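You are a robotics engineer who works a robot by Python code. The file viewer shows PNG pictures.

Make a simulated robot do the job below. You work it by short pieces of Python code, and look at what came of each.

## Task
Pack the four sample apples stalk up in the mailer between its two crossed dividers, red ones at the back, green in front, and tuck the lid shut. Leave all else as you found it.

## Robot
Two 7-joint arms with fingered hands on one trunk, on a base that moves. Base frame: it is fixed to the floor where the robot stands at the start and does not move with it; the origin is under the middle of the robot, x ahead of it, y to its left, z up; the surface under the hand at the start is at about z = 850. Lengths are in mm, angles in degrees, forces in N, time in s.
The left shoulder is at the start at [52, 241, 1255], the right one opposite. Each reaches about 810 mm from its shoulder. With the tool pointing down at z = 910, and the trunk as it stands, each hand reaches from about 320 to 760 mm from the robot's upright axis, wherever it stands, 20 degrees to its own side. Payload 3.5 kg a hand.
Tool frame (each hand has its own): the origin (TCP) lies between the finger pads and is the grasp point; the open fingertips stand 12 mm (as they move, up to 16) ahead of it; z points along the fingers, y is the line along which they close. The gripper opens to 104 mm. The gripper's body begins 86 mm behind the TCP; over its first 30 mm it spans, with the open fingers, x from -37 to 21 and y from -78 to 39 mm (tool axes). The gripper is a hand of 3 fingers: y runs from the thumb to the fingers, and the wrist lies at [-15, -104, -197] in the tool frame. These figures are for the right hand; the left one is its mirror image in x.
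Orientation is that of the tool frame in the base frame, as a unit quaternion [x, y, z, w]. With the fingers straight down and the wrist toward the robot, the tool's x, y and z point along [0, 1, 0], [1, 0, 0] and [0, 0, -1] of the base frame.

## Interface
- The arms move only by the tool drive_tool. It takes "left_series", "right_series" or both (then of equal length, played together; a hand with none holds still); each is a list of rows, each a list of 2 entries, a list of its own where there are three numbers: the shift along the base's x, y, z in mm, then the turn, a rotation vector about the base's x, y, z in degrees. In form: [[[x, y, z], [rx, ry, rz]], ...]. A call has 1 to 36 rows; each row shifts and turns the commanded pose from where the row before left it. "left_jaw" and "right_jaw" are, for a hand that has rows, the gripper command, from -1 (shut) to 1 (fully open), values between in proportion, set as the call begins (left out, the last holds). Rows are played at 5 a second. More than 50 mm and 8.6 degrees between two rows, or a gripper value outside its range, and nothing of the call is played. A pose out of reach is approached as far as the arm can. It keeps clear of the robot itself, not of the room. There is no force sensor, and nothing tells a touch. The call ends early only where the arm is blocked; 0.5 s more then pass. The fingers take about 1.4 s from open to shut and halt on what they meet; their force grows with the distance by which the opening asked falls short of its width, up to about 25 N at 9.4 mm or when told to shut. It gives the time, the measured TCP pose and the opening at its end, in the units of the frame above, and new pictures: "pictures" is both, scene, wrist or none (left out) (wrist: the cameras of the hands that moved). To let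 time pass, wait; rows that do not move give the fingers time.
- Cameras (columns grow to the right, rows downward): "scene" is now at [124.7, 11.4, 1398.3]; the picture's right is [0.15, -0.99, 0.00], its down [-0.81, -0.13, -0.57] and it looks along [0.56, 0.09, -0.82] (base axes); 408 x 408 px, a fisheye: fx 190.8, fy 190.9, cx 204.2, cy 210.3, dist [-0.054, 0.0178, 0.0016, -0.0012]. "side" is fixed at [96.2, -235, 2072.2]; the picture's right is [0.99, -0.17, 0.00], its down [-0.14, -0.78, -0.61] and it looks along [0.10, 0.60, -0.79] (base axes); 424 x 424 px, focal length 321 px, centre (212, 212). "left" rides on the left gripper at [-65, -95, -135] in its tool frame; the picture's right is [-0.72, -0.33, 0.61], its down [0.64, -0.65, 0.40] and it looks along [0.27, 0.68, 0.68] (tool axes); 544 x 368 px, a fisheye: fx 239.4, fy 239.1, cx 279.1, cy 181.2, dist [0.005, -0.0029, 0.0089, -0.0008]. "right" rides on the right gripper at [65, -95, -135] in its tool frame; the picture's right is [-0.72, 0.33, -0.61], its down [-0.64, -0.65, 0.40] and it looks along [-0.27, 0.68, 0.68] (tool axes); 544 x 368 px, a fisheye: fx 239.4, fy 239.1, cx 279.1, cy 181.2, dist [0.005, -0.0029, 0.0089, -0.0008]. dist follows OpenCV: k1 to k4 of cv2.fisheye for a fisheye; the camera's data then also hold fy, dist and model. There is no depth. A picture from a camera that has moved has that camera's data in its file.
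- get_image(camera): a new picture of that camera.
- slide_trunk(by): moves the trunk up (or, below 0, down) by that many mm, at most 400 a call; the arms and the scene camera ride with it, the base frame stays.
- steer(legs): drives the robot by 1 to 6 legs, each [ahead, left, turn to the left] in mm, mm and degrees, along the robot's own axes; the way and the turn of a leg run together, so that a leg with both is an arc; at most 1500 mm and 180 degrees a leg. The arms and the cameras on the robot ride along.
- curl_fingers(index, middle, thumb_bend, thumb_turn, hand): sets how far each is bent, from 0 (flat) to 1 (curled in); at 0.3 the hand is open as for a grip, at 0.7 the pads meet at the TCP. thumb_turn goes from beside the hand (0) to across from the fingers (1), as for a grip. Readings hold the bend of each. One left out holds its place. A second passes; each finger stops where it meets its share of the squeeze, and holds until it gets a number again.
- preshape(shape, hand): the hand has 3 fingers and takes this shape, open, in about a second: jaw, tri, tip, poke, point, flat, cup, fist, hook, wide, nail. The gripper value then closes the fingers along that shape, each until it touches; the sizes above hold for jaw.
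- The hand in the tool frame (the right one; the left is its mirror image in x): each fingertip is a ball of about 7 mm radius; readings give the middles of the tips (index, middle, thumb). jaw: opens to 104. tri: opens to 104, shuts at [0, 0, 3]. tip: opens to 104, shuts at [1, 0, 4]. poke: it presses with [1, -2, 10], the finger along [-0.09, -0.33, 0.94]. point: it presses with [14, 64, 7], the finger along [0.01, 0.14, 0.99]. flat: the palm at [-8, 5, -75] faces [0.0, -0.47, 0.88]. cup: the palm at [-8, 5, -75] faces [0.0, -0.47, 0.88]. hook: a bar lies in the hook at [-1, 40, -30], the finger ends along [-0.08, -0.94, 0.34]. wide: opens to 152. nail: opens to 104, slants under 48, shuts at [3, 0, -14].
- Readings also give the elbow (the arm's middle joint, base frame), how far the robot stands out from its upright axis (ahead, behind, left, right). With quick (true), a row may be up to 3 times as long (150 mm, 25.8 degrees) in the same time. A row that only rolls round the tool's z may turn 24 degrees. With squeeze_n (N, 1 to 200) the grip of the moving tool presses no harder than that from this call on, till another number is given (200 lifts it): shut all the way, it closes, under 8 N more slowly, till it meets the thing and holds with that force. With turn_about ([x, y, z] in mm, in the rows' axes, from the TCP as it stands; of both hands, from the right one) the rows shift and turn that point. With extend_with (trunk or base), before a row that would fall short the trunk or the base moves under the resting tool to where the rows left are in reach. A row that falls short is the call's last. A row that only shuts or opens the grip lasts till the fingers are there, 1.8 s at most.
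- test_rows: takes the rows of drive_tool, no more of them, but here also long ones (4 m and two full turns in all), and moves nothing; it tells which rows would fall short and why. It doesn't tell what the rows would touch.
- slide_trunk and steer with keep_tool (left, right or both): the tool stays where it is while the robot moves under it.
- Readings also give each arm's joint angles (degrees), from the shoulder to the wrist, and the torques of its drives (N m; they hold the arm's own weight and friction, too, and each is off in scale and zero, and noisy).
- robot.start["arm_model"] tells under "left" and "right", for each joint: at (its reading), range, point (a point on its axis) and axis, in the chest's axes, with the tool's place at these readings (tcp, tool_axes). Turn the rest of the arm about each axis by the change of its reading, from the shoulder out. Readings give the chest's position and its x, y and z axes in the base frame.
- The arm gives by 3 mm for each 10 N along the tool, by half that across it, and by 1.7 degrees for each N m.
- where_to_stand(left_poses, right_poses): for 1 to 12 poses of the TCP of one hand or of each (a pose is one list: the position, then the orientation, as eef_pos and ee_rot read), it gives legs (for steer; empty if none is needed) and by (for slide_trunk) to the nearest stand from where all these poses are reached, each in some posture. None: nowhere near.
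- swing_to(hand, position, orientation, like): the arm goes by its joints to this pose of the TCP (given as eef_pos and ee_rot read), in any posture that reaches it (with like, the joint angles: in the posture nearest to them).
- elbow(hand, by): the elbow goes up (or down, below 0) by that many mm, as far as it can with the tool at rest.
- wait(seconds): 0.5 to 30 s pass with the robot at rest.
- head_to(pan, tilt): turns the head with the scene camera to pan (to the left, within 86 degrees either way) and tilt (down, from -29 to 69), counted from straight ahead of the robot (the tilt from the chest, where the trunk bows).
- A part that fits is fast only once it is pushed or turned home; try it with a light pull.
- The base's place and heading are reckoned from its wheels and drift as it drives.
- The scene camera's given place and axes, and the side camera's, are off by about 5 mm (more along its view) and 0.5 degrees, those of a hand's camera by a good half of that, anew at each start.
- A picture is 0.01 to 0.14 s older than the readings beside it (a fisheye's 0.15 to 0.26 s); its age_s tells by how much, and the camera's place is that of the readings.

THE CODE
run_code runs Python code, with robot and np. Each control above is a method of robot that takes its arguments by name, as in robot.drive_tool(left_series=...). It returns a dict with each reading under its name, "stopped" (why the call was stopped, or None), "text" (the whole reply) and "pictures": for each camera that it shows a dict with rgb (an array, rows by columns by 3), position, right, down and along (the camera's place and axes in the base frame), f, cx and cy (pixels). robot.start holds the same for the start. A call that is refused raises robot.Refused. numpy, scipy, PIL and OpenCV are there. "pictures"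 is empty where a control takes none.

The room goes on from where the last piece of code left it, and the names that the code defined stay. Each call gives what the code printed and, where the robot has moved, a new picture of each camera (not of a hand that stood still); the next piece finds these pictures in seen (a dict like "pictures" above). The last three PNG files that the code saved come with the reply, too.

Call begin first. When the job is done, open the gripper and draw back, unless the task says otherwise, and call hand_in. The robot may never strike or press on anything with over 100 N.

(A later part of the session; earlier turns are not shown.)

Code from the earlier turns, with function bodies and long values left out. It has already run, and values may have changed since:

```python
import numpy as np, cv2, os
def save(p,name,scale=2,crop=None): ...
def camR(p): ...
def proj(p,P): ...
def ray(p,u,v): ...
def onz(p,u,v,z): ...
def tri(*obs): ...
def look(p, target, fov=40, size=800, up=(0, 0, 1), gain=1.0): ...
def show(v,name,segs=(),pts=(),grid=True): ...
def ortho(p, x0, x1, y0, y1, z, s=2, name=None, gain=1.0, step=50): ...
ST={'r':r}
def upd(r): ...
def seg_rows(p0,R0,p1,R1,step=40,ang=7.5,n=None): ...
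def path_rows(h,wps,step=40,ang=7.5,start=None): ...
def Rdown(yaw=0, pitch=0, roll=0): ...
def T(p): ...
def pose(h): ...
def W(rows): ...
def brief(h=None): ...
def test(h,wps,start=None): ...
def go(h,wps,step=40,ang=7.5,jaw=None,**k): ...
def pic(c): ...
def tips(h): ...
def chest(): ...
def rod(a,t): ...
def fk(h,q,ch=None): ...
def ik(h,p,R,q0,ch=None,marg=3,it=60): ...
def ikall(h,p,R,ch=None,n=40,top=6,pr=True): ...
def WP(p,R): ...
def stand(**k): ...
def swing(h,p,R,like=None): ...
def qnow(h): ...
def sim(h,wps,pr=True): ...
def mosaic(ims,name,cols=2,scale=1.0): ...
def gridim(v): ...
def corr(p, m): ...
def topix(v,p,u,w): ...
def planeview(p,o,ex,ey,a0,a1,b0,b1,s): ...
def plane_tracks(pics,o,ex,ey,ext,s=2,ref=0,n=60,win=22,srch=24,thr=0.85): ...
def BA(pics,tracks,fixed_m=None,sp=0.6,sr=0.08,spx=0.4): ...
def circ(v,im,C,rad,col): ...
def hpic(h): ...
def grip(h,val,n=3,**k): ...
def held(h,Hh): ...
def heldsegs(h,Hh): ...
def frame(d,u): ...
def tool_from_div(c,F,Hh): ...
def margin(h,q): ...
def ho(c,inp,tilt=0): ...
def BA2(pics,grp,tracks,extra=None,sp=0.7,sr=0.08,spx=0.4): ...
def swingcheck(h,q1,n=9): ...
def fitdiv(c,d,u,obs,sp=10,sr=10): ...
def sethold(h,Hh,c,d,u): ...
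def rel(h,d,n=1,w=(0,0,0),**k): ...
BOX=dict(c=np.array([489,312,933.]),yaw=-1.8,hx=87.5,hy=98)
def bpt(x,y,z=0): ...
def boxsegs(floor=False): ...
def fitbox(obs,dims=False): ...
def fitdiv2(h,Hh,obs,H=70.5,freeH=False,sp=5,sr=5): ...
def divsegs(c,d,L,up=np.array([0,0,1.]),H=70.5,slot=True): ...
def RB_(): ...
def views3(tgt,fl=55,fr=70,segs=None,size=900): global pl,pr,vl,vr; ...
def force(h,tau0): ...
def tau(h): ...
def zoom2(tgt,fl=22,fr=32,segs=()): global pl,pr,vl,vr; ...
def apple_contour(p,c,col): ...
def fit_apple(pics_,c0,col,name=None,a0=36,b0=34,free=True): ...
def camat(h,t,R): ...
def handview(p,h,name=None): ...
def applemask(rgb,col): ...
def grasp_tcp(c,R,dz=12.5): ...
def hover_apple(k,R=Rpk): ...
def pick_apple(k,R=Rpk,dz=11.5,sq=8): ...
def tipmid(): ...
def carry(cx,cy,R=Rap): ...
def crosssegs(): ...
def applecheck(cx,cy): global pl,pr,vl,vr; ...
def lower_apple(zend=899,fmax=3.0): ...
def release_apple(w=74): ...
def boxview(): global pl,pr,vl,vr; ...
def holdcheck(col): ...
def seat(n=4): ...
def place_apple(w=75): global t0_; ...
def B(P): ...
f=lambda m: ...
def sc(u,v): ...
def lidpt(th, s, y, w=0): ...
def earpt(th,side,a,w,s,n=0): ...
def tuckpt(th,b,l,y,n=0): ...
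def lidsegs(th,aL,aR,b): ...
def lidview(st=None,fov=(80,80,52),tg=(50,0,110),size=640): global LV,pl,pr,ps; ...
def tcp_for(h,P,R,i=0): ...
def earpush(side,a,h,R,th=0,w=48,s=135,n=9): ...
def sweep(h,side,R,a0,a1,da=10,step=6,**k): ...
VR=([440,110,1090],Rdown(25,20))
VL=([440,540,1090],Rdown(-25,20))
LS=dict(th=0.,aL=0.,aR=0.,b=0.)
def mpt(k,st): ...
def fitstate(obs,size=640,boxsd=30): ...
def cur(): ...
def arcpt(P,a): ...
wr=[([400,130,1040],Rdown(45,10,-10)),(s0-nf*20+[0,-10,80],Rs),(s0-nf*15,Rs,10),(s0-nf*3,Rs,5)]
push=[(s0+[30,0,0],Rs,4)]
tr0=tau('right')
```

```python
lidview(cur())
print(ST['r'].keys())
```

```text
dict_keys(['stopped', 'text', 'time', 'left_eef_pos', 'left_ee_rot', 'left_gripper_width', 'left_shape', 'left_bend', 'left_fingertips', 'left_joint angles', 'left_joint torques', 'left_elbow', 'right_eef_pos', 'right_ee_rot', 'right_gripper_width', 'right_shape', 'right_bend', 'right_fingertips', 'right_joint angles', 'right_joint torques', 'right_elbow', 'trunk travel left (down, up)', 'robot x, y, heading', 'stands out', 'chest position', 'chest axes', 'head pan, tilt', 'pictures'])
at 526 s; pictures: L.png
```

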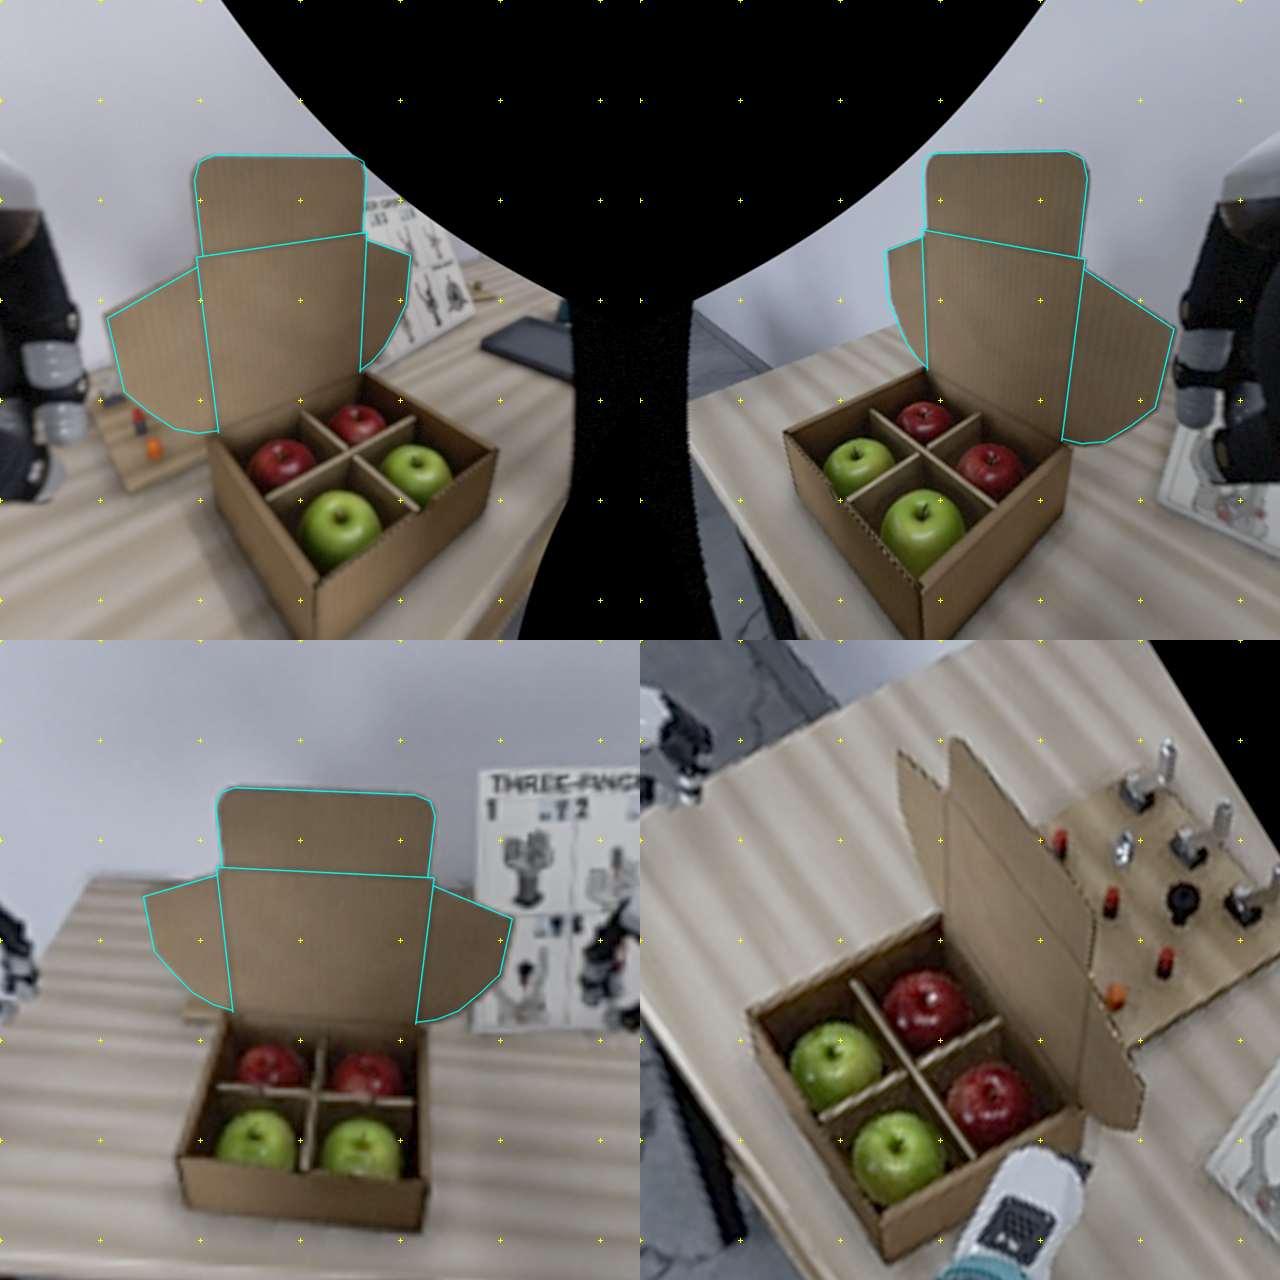

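```python
fitstate({'FLt':[(315,587),(783,432),(176,1156)],'FRt':[(497,450),(921,593),(430,1181)],'BLt':[(208,435)],'BRt':[(1071,447)],
 'Lc':[(104,316),(888,249),(143,896)],'Rc':[(411,254),(1177,327),(515,917)],'TL':[(195,256),(924,230)],'TR':[(365,233),(1086,259)],'X':[(353,451),(920,453),(313,1094)]})
Rb=Rdown(-50,55)
print(ST['r']['left_fingertips'])
Pb=lidpt(0,128,-78,10)
print('brace',Pb)
for i in range(3): print(i, Rb.apply(ST['r']['left_fingertips'][i]))
t=test('left',[(Pb+[-80,80,40],Rb),(Pb,Rb)]); sim('left',[(Pb+[-80,80,40],Rb),(Pb,Rb)])
```

```text
state [492.3 323.4  -5.3  -0.5   1.2   1.2   1. ] rms 1.47 max 4.0 X
[[-6.4, 8.6, 3.2], [11.2, 8.4, 3.8], [0.7, -10.8, 2.4]]
brace [ 564.8  239.1 1061.7]
0 [-0.  -9.9  5.2]
1 [13.7  1.1  4.7]
2 [ -2.2   3.7 -10.2]
every row is in reach
left fingertips at the last pose, as now bent (base frame): [[607.0, 57.0, 1066.0], [623.0, 64.0, 1066.0], [608.0, 69.0, 1052.0]]
  q [49, 40, -58, 113, 12, -13, 45] e 0.0 elb [ 192.6  723.7 1090.2] wrist [ 354.   498.4 1129.3]
  q [56, 20, -63, 83, 10, -4, 42] e 0.0 elb [ 246.2  625.9 1083.6] wrist [ 434.   418.4 1089.3]
at 526 s; pictures: scene, side
```

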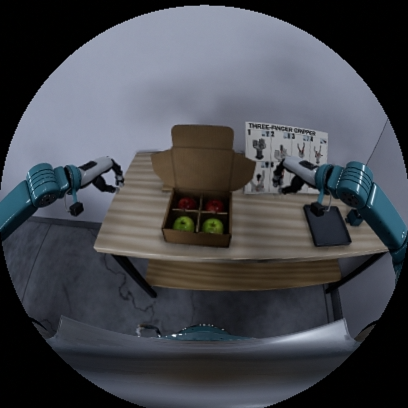

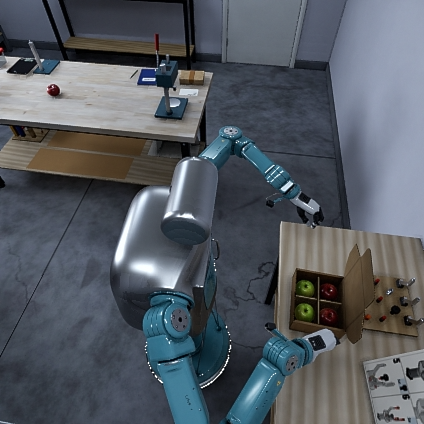

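```python
LS['th']=-0.3
Rp=Rdown(-5,8)
grip('right',1.0,n=3); upd(robot.wait(seconds=1.0))
print(ST['r']['right_fingertips'])
P0=earpush(-1,0,'right',Rp,w=62,s=130,n=22)
print(P0)
go('right',[(P0+[-10,-45,20],Rp),(P0+[0,-35,0],Rp),(P0,Rp,12)],step=30)
Pb=tcp_for('left',lidpt(0,130,-76,10),Rb,1)
go('left',[(Pb+[-80,110,30],Rb),(Pb+[-20,10,0],Rb)],step=30)
print(brief())
lidview(cur(),tg=(80,-90,130),fov=(60,60,40))
```

```text
[[6.0, 58.5, 3.6], [-11.6, 58.9, 3.8], [-0.3, -58.1, 2.1]]
[ 530.7  156.1 1059.1]
err [-0.5 -0.1  2. ]
left [ 530.8  249.9 1061. ] y [0.372, -0.438, 0.818] z [0.523, -0.629, -0.575] w 2.7 q [50.4, 23.6, -60.2, 92.9, 10.3, -8.0, 39.4] elb [ 223.7  647.  1067. ]
right [ 531.6  155.  1059.6] y [0.986, -0.086, 0.143] z [0.142, -0.015, -0.99] w 97.5 q [64.3, 30.1, -53.3, 105.7, 26.9, -92.5, 57.0] elb [ 253.9  -62.4 1134.9]
t 534.3 base [-39.7 306.3] 0.0 chest [  -7.9  308.8 1260.4]
None
at 535 s; pictures: scene, right, left, side, L.png
```

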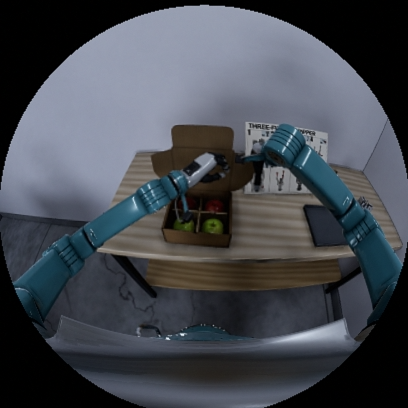

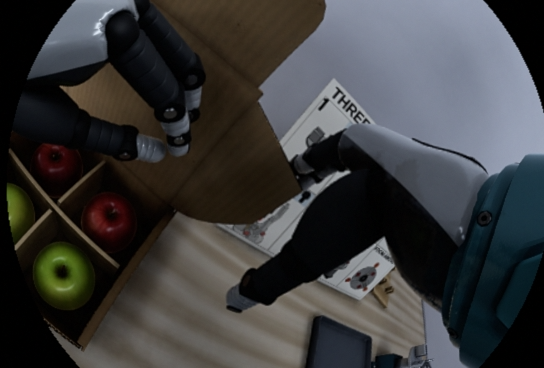

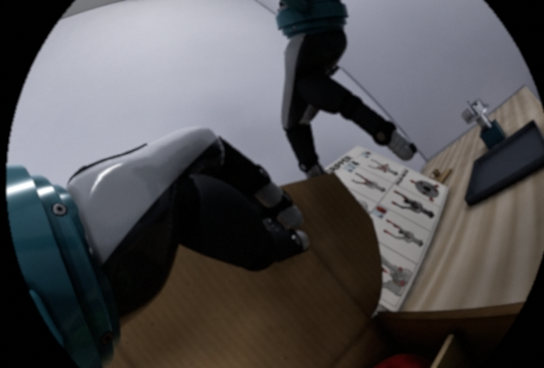

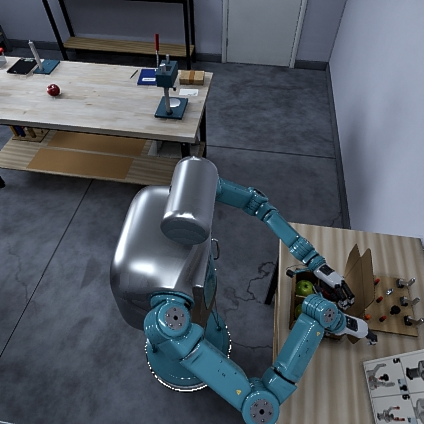

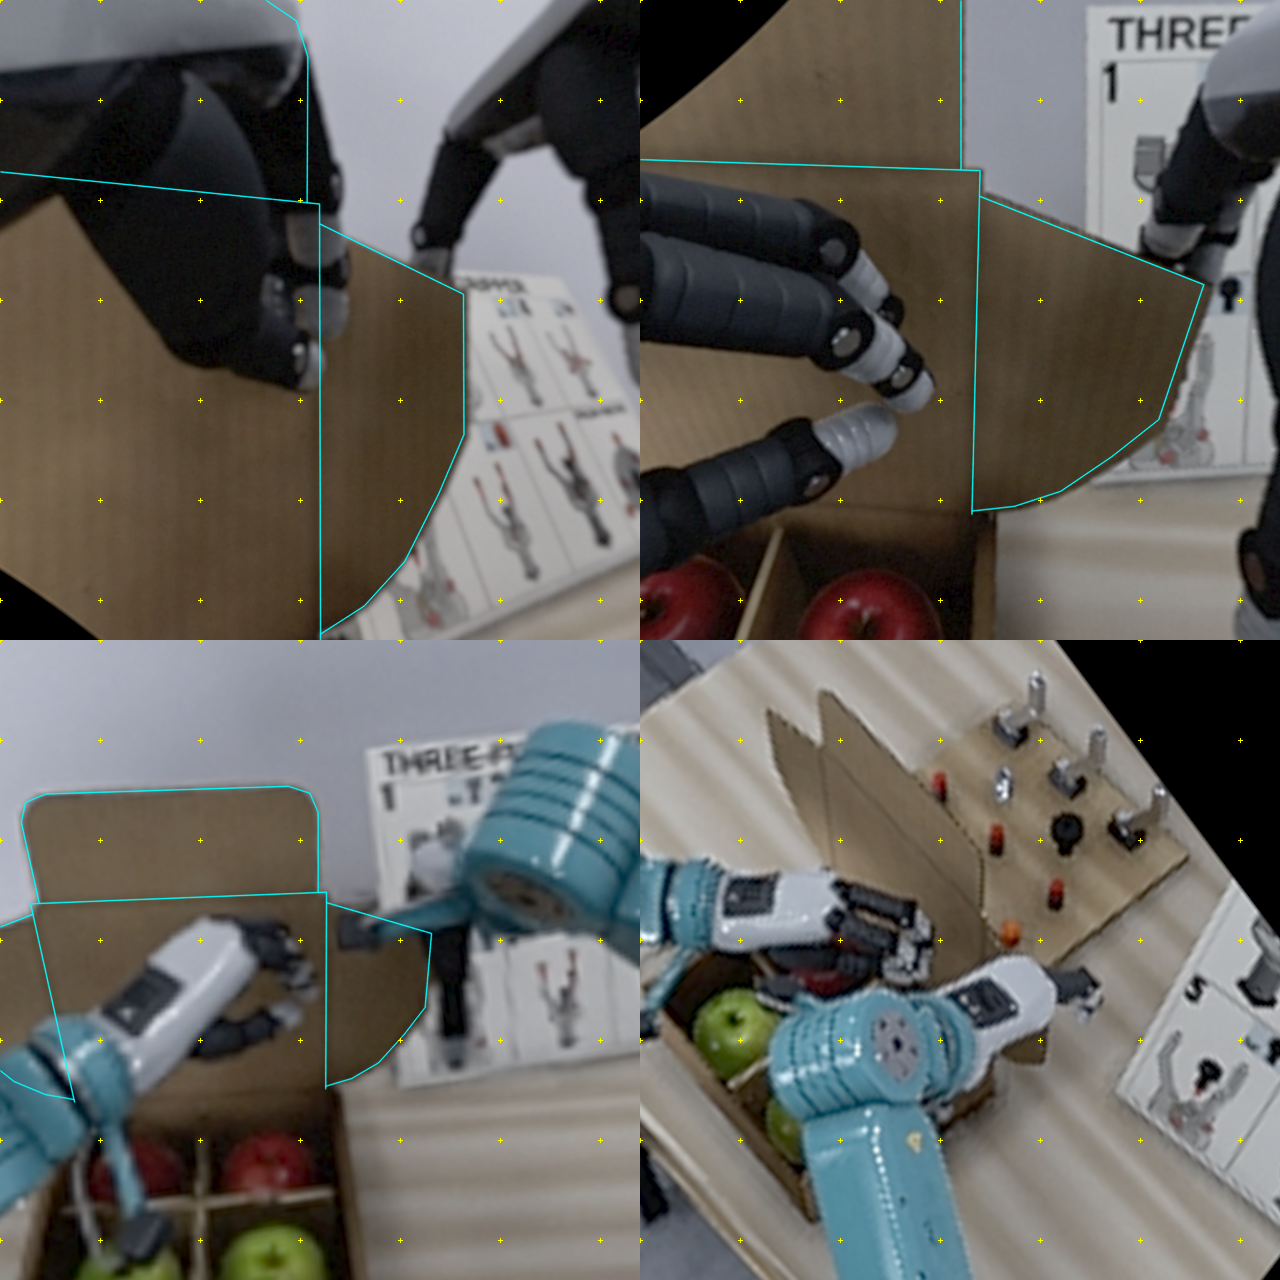

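```python
go('left',[(Pb,Rb)],step=10)
tl0=tau('left'); tr0=tau('right')
go('right',[(earpush(-1,0,'right',Rp,w=62,s=130,n=11),Rp)],step=6)
tl0=tau('left'); tr0=tau('right')
for a in (10,20,30):
    go('right',[(earpush(-1,a,'right',Rp,w=62,s=130,n=9),Rp)],step=5)
    print(a,force('right',tr0),force('left',tl0))
lidview((0,1,30,1),tg=(60,-70,90),fov=(80,80,50))
```

```text
10 [ 2.4  0.9 -0.4] [-0.9 -0.4 -0.1]
err [-1.3 -0.8  1.3]
20 [-0.3 -0.4  2.8] [-4.4  1.7 -0.1]
30 [-0.6 -2.3  2.5] [-2.7  2.2 -0.6]
at 542 s; pictures: scene, right, left, side, L.png
```

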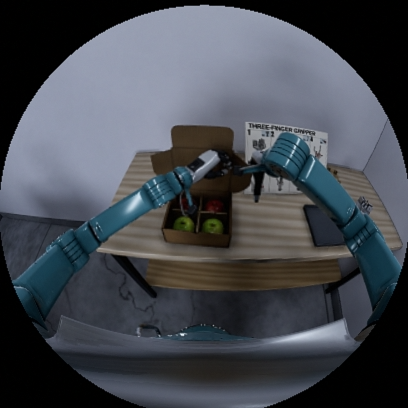

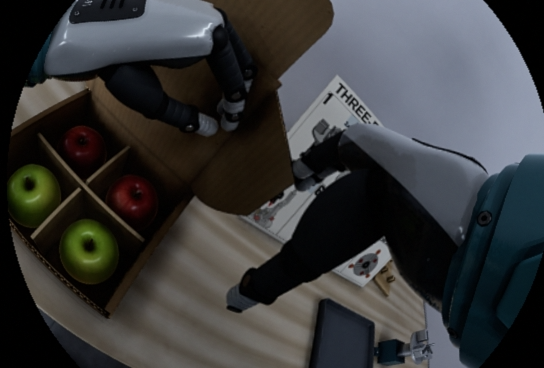

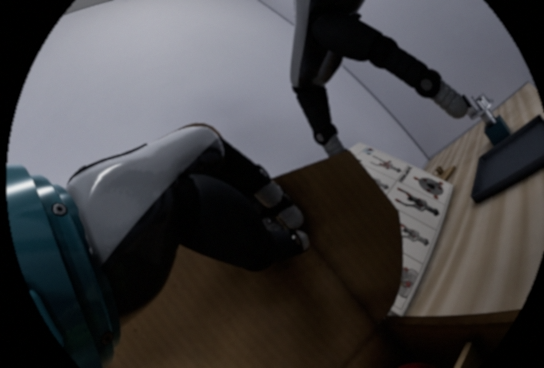

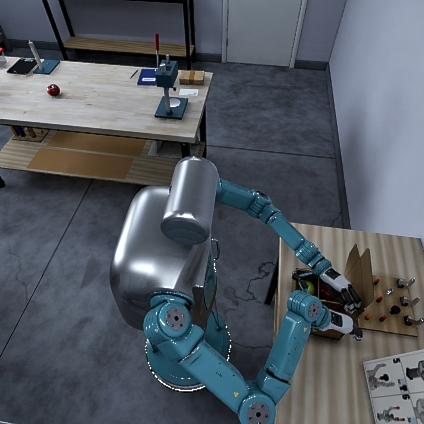

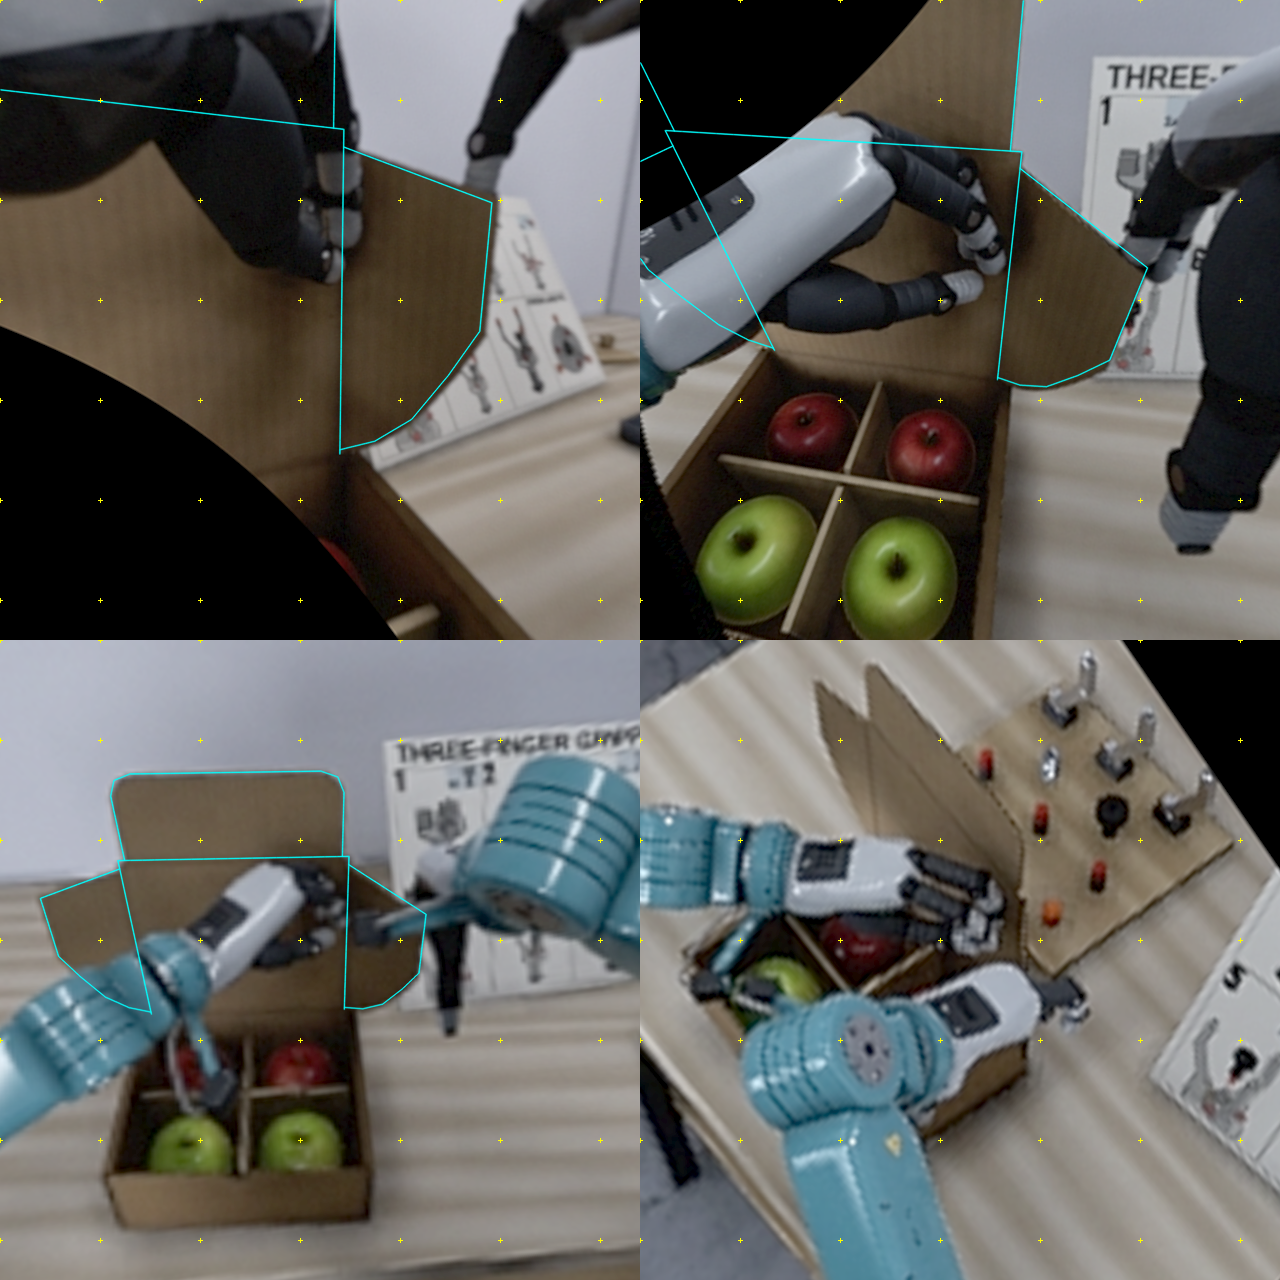

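```python
for a in (42,54,65):
    go('right',[(earpush(-1,a,'right',Rp,w=62,s=130,n=9),Rp)],step=5)
    print(a,force('right',tr0),force('left',tl0))
lidview((0,1,65,1),tg=(60,-70,90),fov=(80,80,50))
```

```text
42 [-1.  -2.8  0.6] [-0.7  0.4 -0.2]
54 [ 0.7 -1.5 -0.1] [-1.7  0.5  0.4]
err [1.7 1.3 0.7]
65 [ 0.9 -1.1  0.8] [-0.6 -0.2 -0.1]
at 545 s; pictures: scene, right, side, L.png
```

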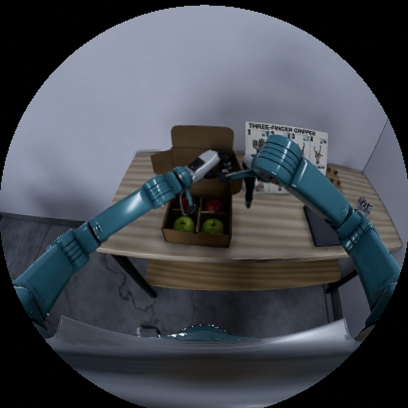

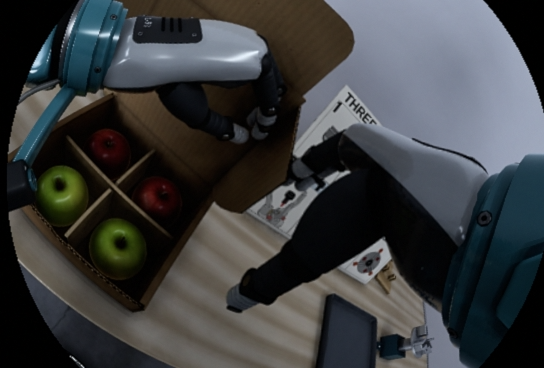

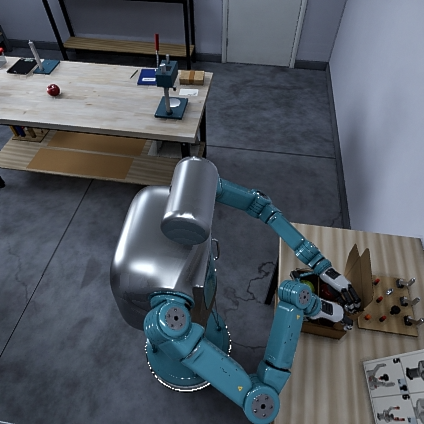

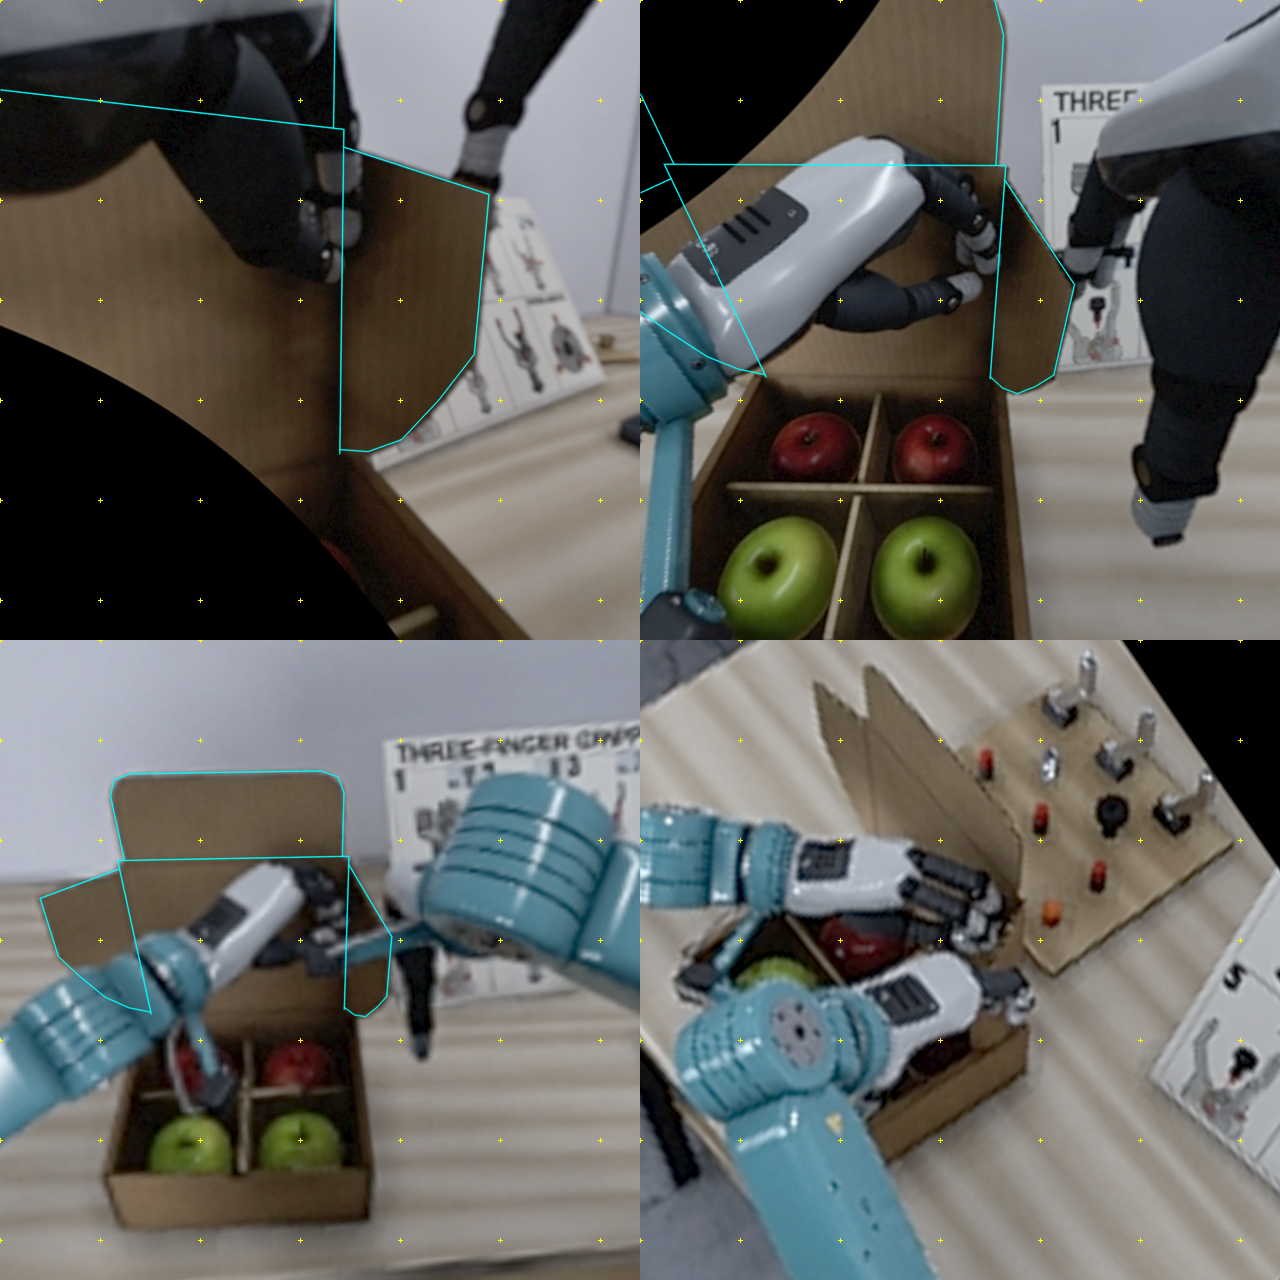

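```python
for a in (77,88):
    go('right',[(earpush(-1,a,'right',Rp,w=62,s=130,n=9),Rp)],step=5)
    print(a,force('right',tr0),force('left',tl0))
lidview((0,1,88,1),tg=(60,-70,90),fov=(80,80,50))
```

```text
err [-1.4 -1.6  0.7]
77 [ 0.2 -1.2  2.1] [-3.6  2.1 -0.4]
err [ 0.7  2.4 -1.9]
88 [-2.4 -3.9  1.5] [ 0.3  0.4 -0.2]
at 548 s; pictures: scene, right, side, L.png
```

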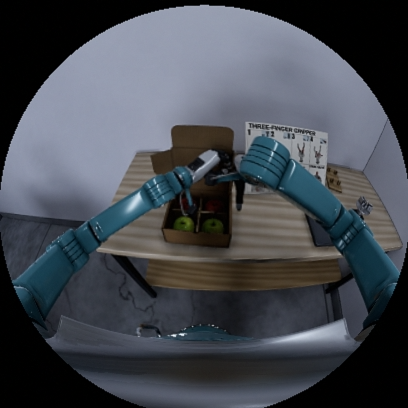

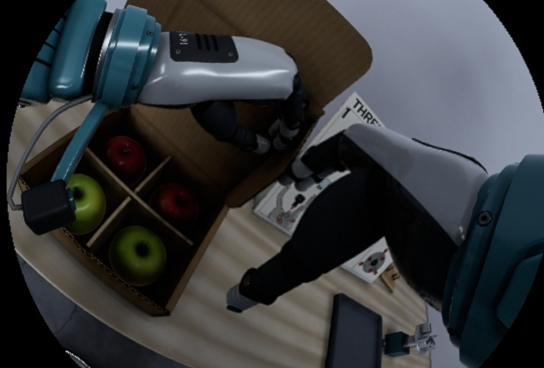

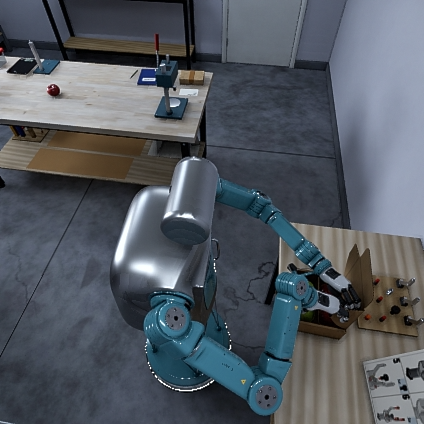

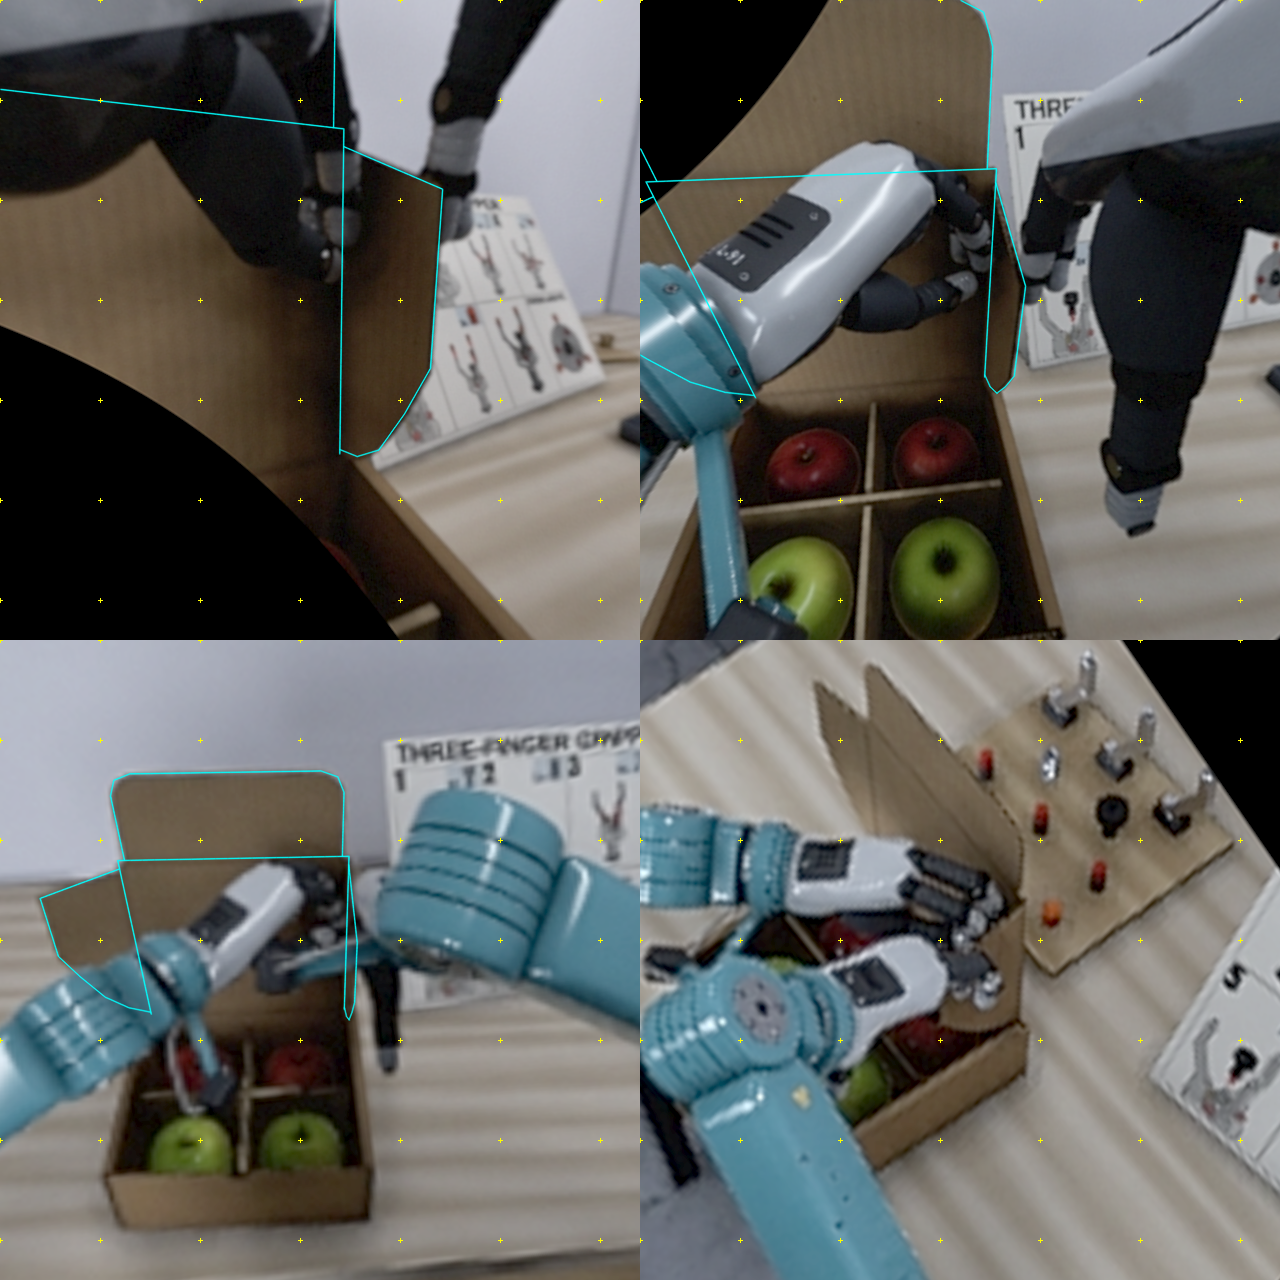

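```python
go('right',[(earpush(-1,a,'right',Rp,w=62,s=130,n=9),Rp) for a in (75,60,45)],step=6)
upd(robot.wait(seconds=1.0))
print(force('right',tr0),force('left',tl0))
lidview((0,1,65,1),tg=(60,-70,90),fov=(80,80,50))
```

```text
err [-1.6 -0.8  1.7]
[-3.3 -0.4  1.8] [-0.8  1.2  0.2]
at 551 s; pictures: scene, right, side, L.png
```

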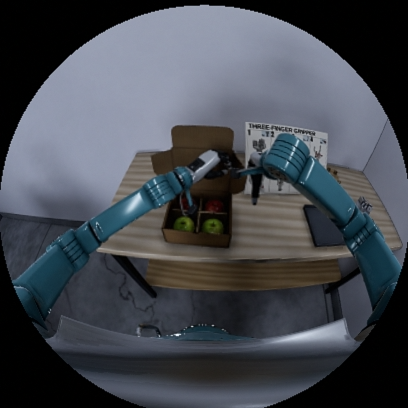

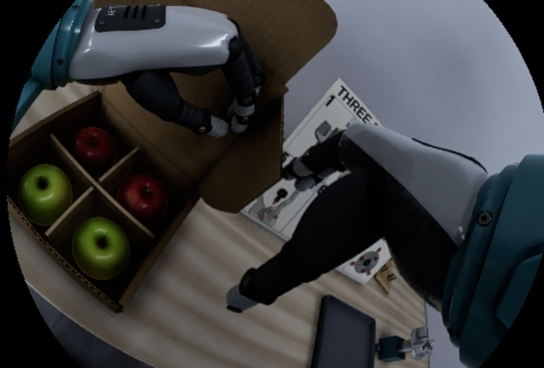

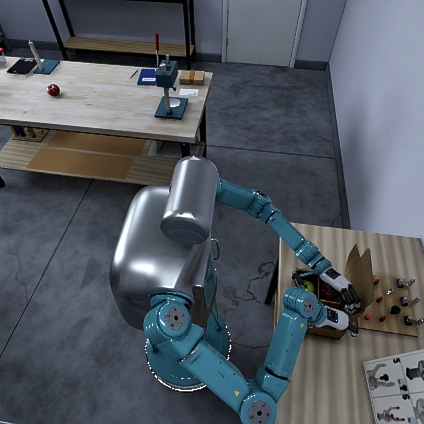

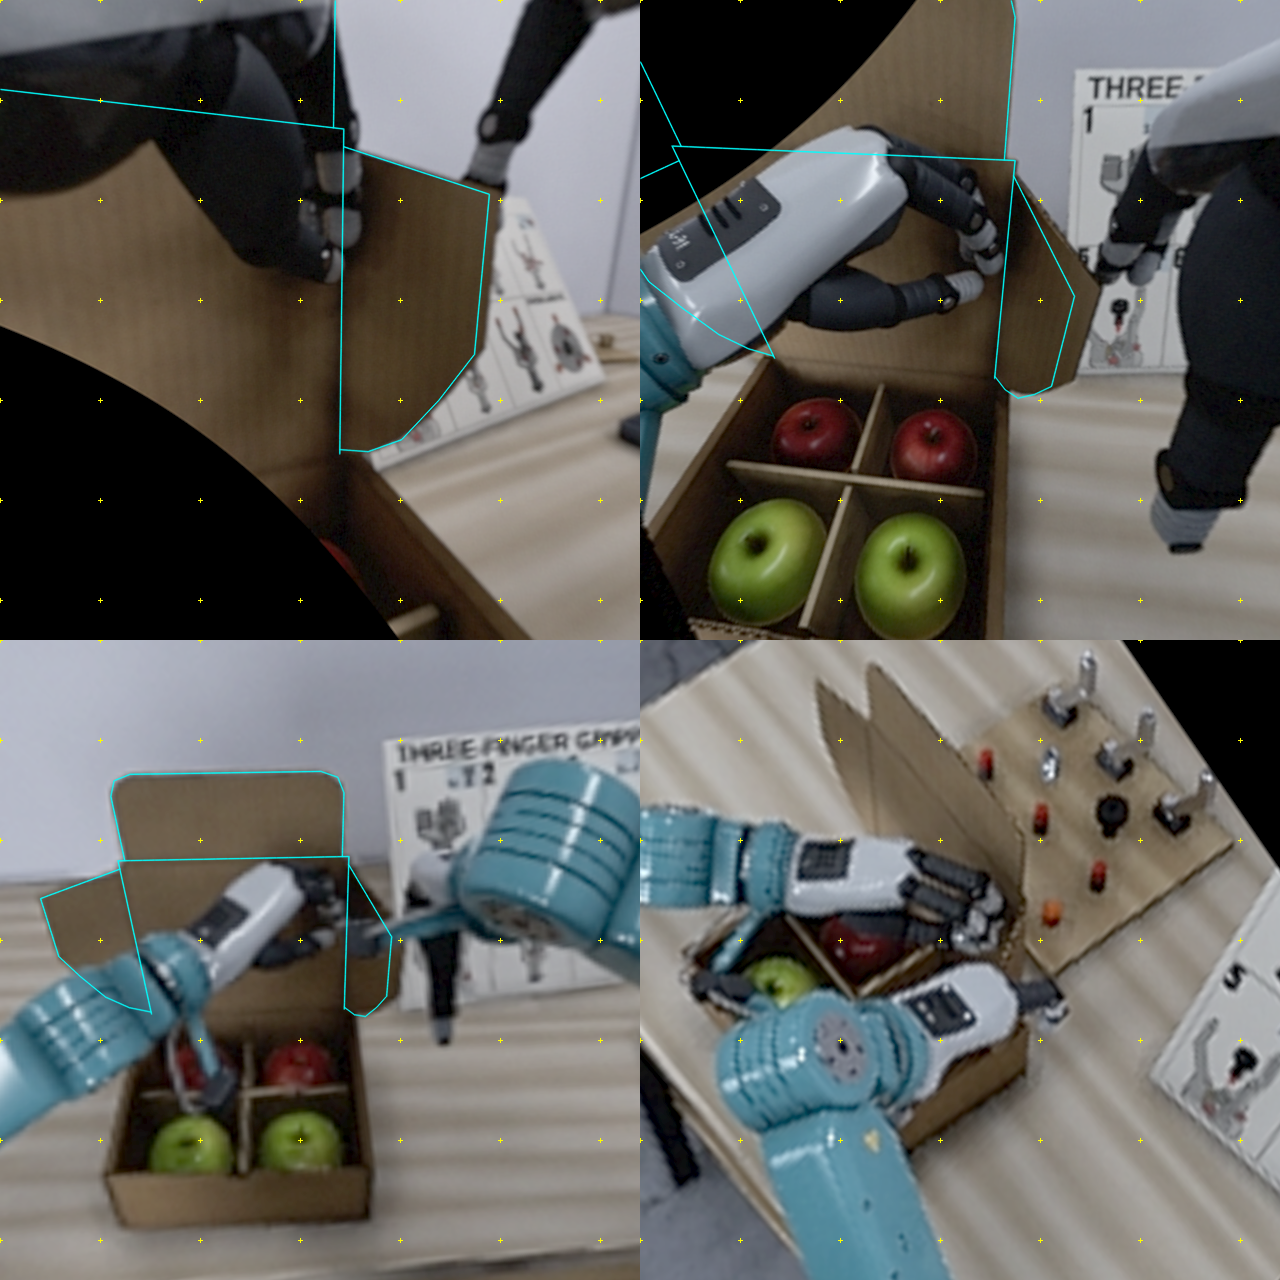

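```python
fitstate({'Rc':[(1101,283),(503,193)],'Rc2':[(1076,378)]},boxsd=0.3)
go('left',[(Pb+[-20,10,0],Rb,10),(Pb+[-80,110,30],Rb),VL],step=35)
grip('left',1.0,n=3); upd(robot.wait(seconds=1.0))
print(ST['r']['left_fingertips'])
P0L=earpush(1,0,'left',Rp,w=62,s=130,n=22); print(P0L)
wl=[(P0L+[-10,45,20],Rp),(P0L+[0,35,0],Rp),(P0L,Rp,12)]
t=test('left',wl+[(earpush(1,90,'left',Rp,w=62,s=130),Rp)])
if 'every row' in t['text']: go('left',wl,step=30)
p,R=pose('right'); go('right',[(p+[0,-15,35],R),(p+[-70,-20,45],R)],step=25)
grip('right',-0.95,n=3); upd(robot.wait(seconds=1.0))
RbR=Rdown(40,55)
PbR=tcp_for('right',lidpt(0,130,76,10),RbR,1)
wr=[(PbR+[-110,-110,30],RbR),(PbR+[-20,-10,0],RbR)]
t=test('right',wr); sim('right',wr)
print(brief())
lidview(cur(),tg=(60,30,90),fov=(80,80,50))
```

```text
state [492.2 323.4  -5.5  -0.2   1.2  52.3   1. ] rms 1.19 max 1.8 Rc
[[-6.0, 53.9, 4.1], [11.5, 58.6, 3.3], [-0.2, -59.9, 1.9]]
[ 565.5  480.9 1060.3]
every row is in reach
left fingertips at the last pose, as now bent (base frame): [[631.0, 254.0, 1063.0], [642.0, 268.0, 1064.0], [528.0, 301.0, 1049.0]]
err [ 1.5 -0.9 -1.3]
every row is in reach
right fingertips at the last pose, as now bent (base frame): [[639.0, 221.0, 1063.0], [646.0, 206.0, 1064.0], [631.0, 211.0, 1049.0]]
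  q [43, 42, -60, 124, -19, -30, 70] e 0.1 elb [ 171.8 -116.7 1077. ] wrist [ 295.6  131.2 1116.6]
  q [50, 18, -63, 93, -23, -22, 69] e 0.0 elb [ 231.2   -0.5 1058.7] wrist [ 385.6  231.3 1086.6]
left [ 567.   480.  1059.1] y [0.987, -0.085, 0.137] z [0.136, -0.013, -0.991] w 97.6 q [76.0, 37.7, -66.5, 96.8, 42.2, -73.1, 50.6] elb [ 257.4  711.4 1185.8]
right [ 409.3  150.4 1107.4] y [0.986, -0.087, 0.142] z [0.142, -0.005, -0.99] w 2.9 q [67.7, 37.9, -53.1, 134.5, 37.4, -111.9, 71.8] elb [ 244.7 -100.7 1157.5]
t 566.3 base [-39.7 306.3] 0.0 chest [  -7.9  308.2 1258.7]
None
at 567 s; pictures: scene, right, left, side, L.png
```

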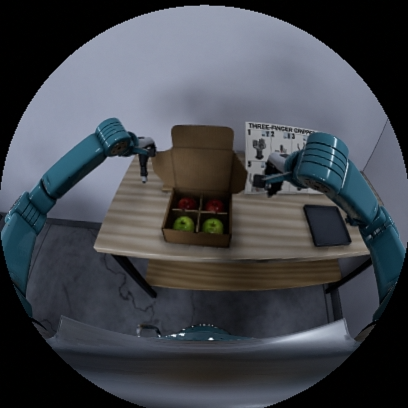

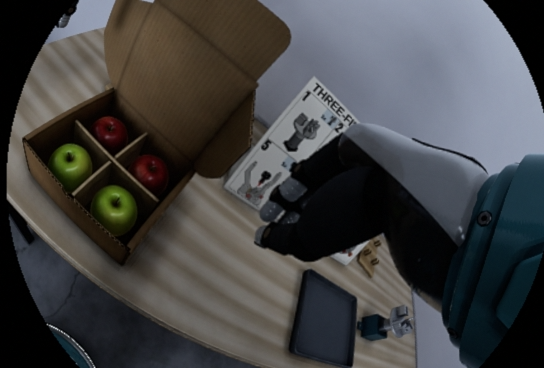

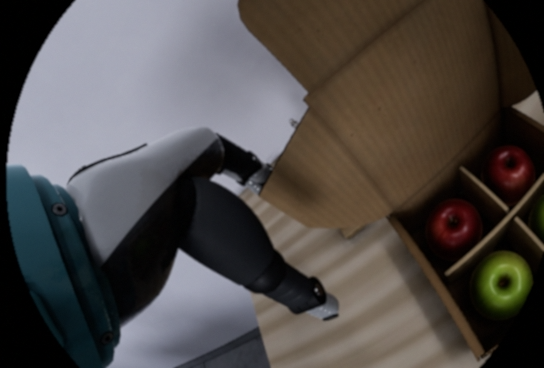

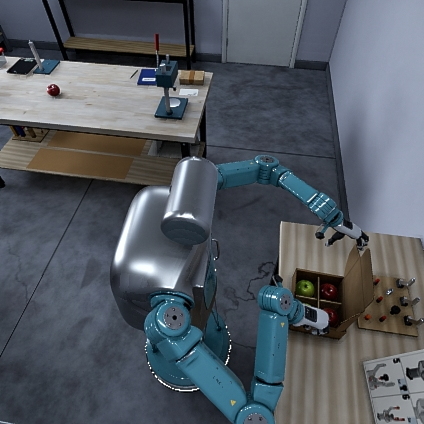

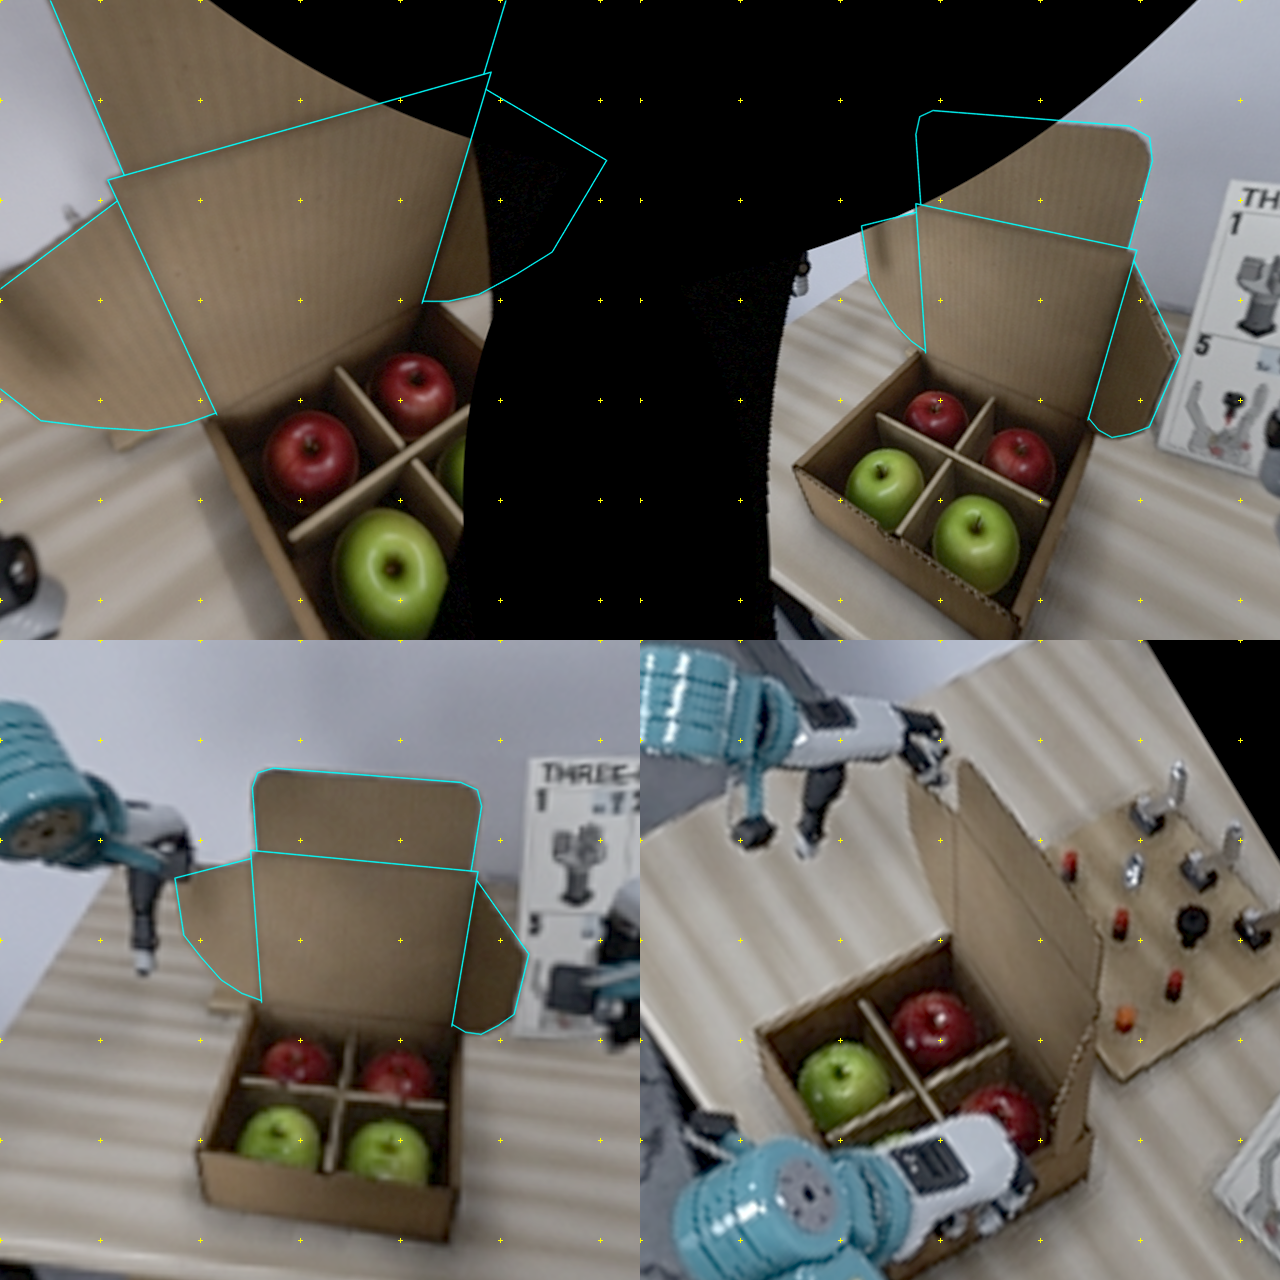

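```python
print(ST['r']['right_fingertips'],ST['r']['left_fingertips'])
PbR=tcp_for('right',lidpt(0,130,76,10),RbR,1)
go('right',[(PbR+[-130,-130,35],RbR),(PbR+[-20,-10,0],RbR)],step=30)
go('right',[(PbR,RbR)],step=10)
go('left',[(earpush(1,0,'left',Rp,w=62,s=130,n=11),Rp)],step=6)
tl0=tau('left'); tr0=tau('right')
go('left',[(earpush(1,a,'left',Rp,w=62,s=130,n=9),Rp) for a in (10,20,30,42)],step=5)
print(force('right',tr0),force('left',tl0))
lidview((0,42,53,1),tg=(60,70,90),fov=(80,80,50))
```

```text
[[5.4, 7.6, 4.3], [-11.1, 8.8, 4.1], [-0.4, -9.6, 3.2]] [[-6.0, 53.9, 4.1], [11.5, 58.6, 3.3], [-0.2, -59.9, 1.9]]
err [1.5 2.9 0.8]
err [-1.7 -2.   0.4]
err [ 0.5  2.2 -0.5]
[-3.1 -1.5  0.3] [-0.4  1.6  2.3]
at 578 s; pictures: scene, right, left, side, L.png
```

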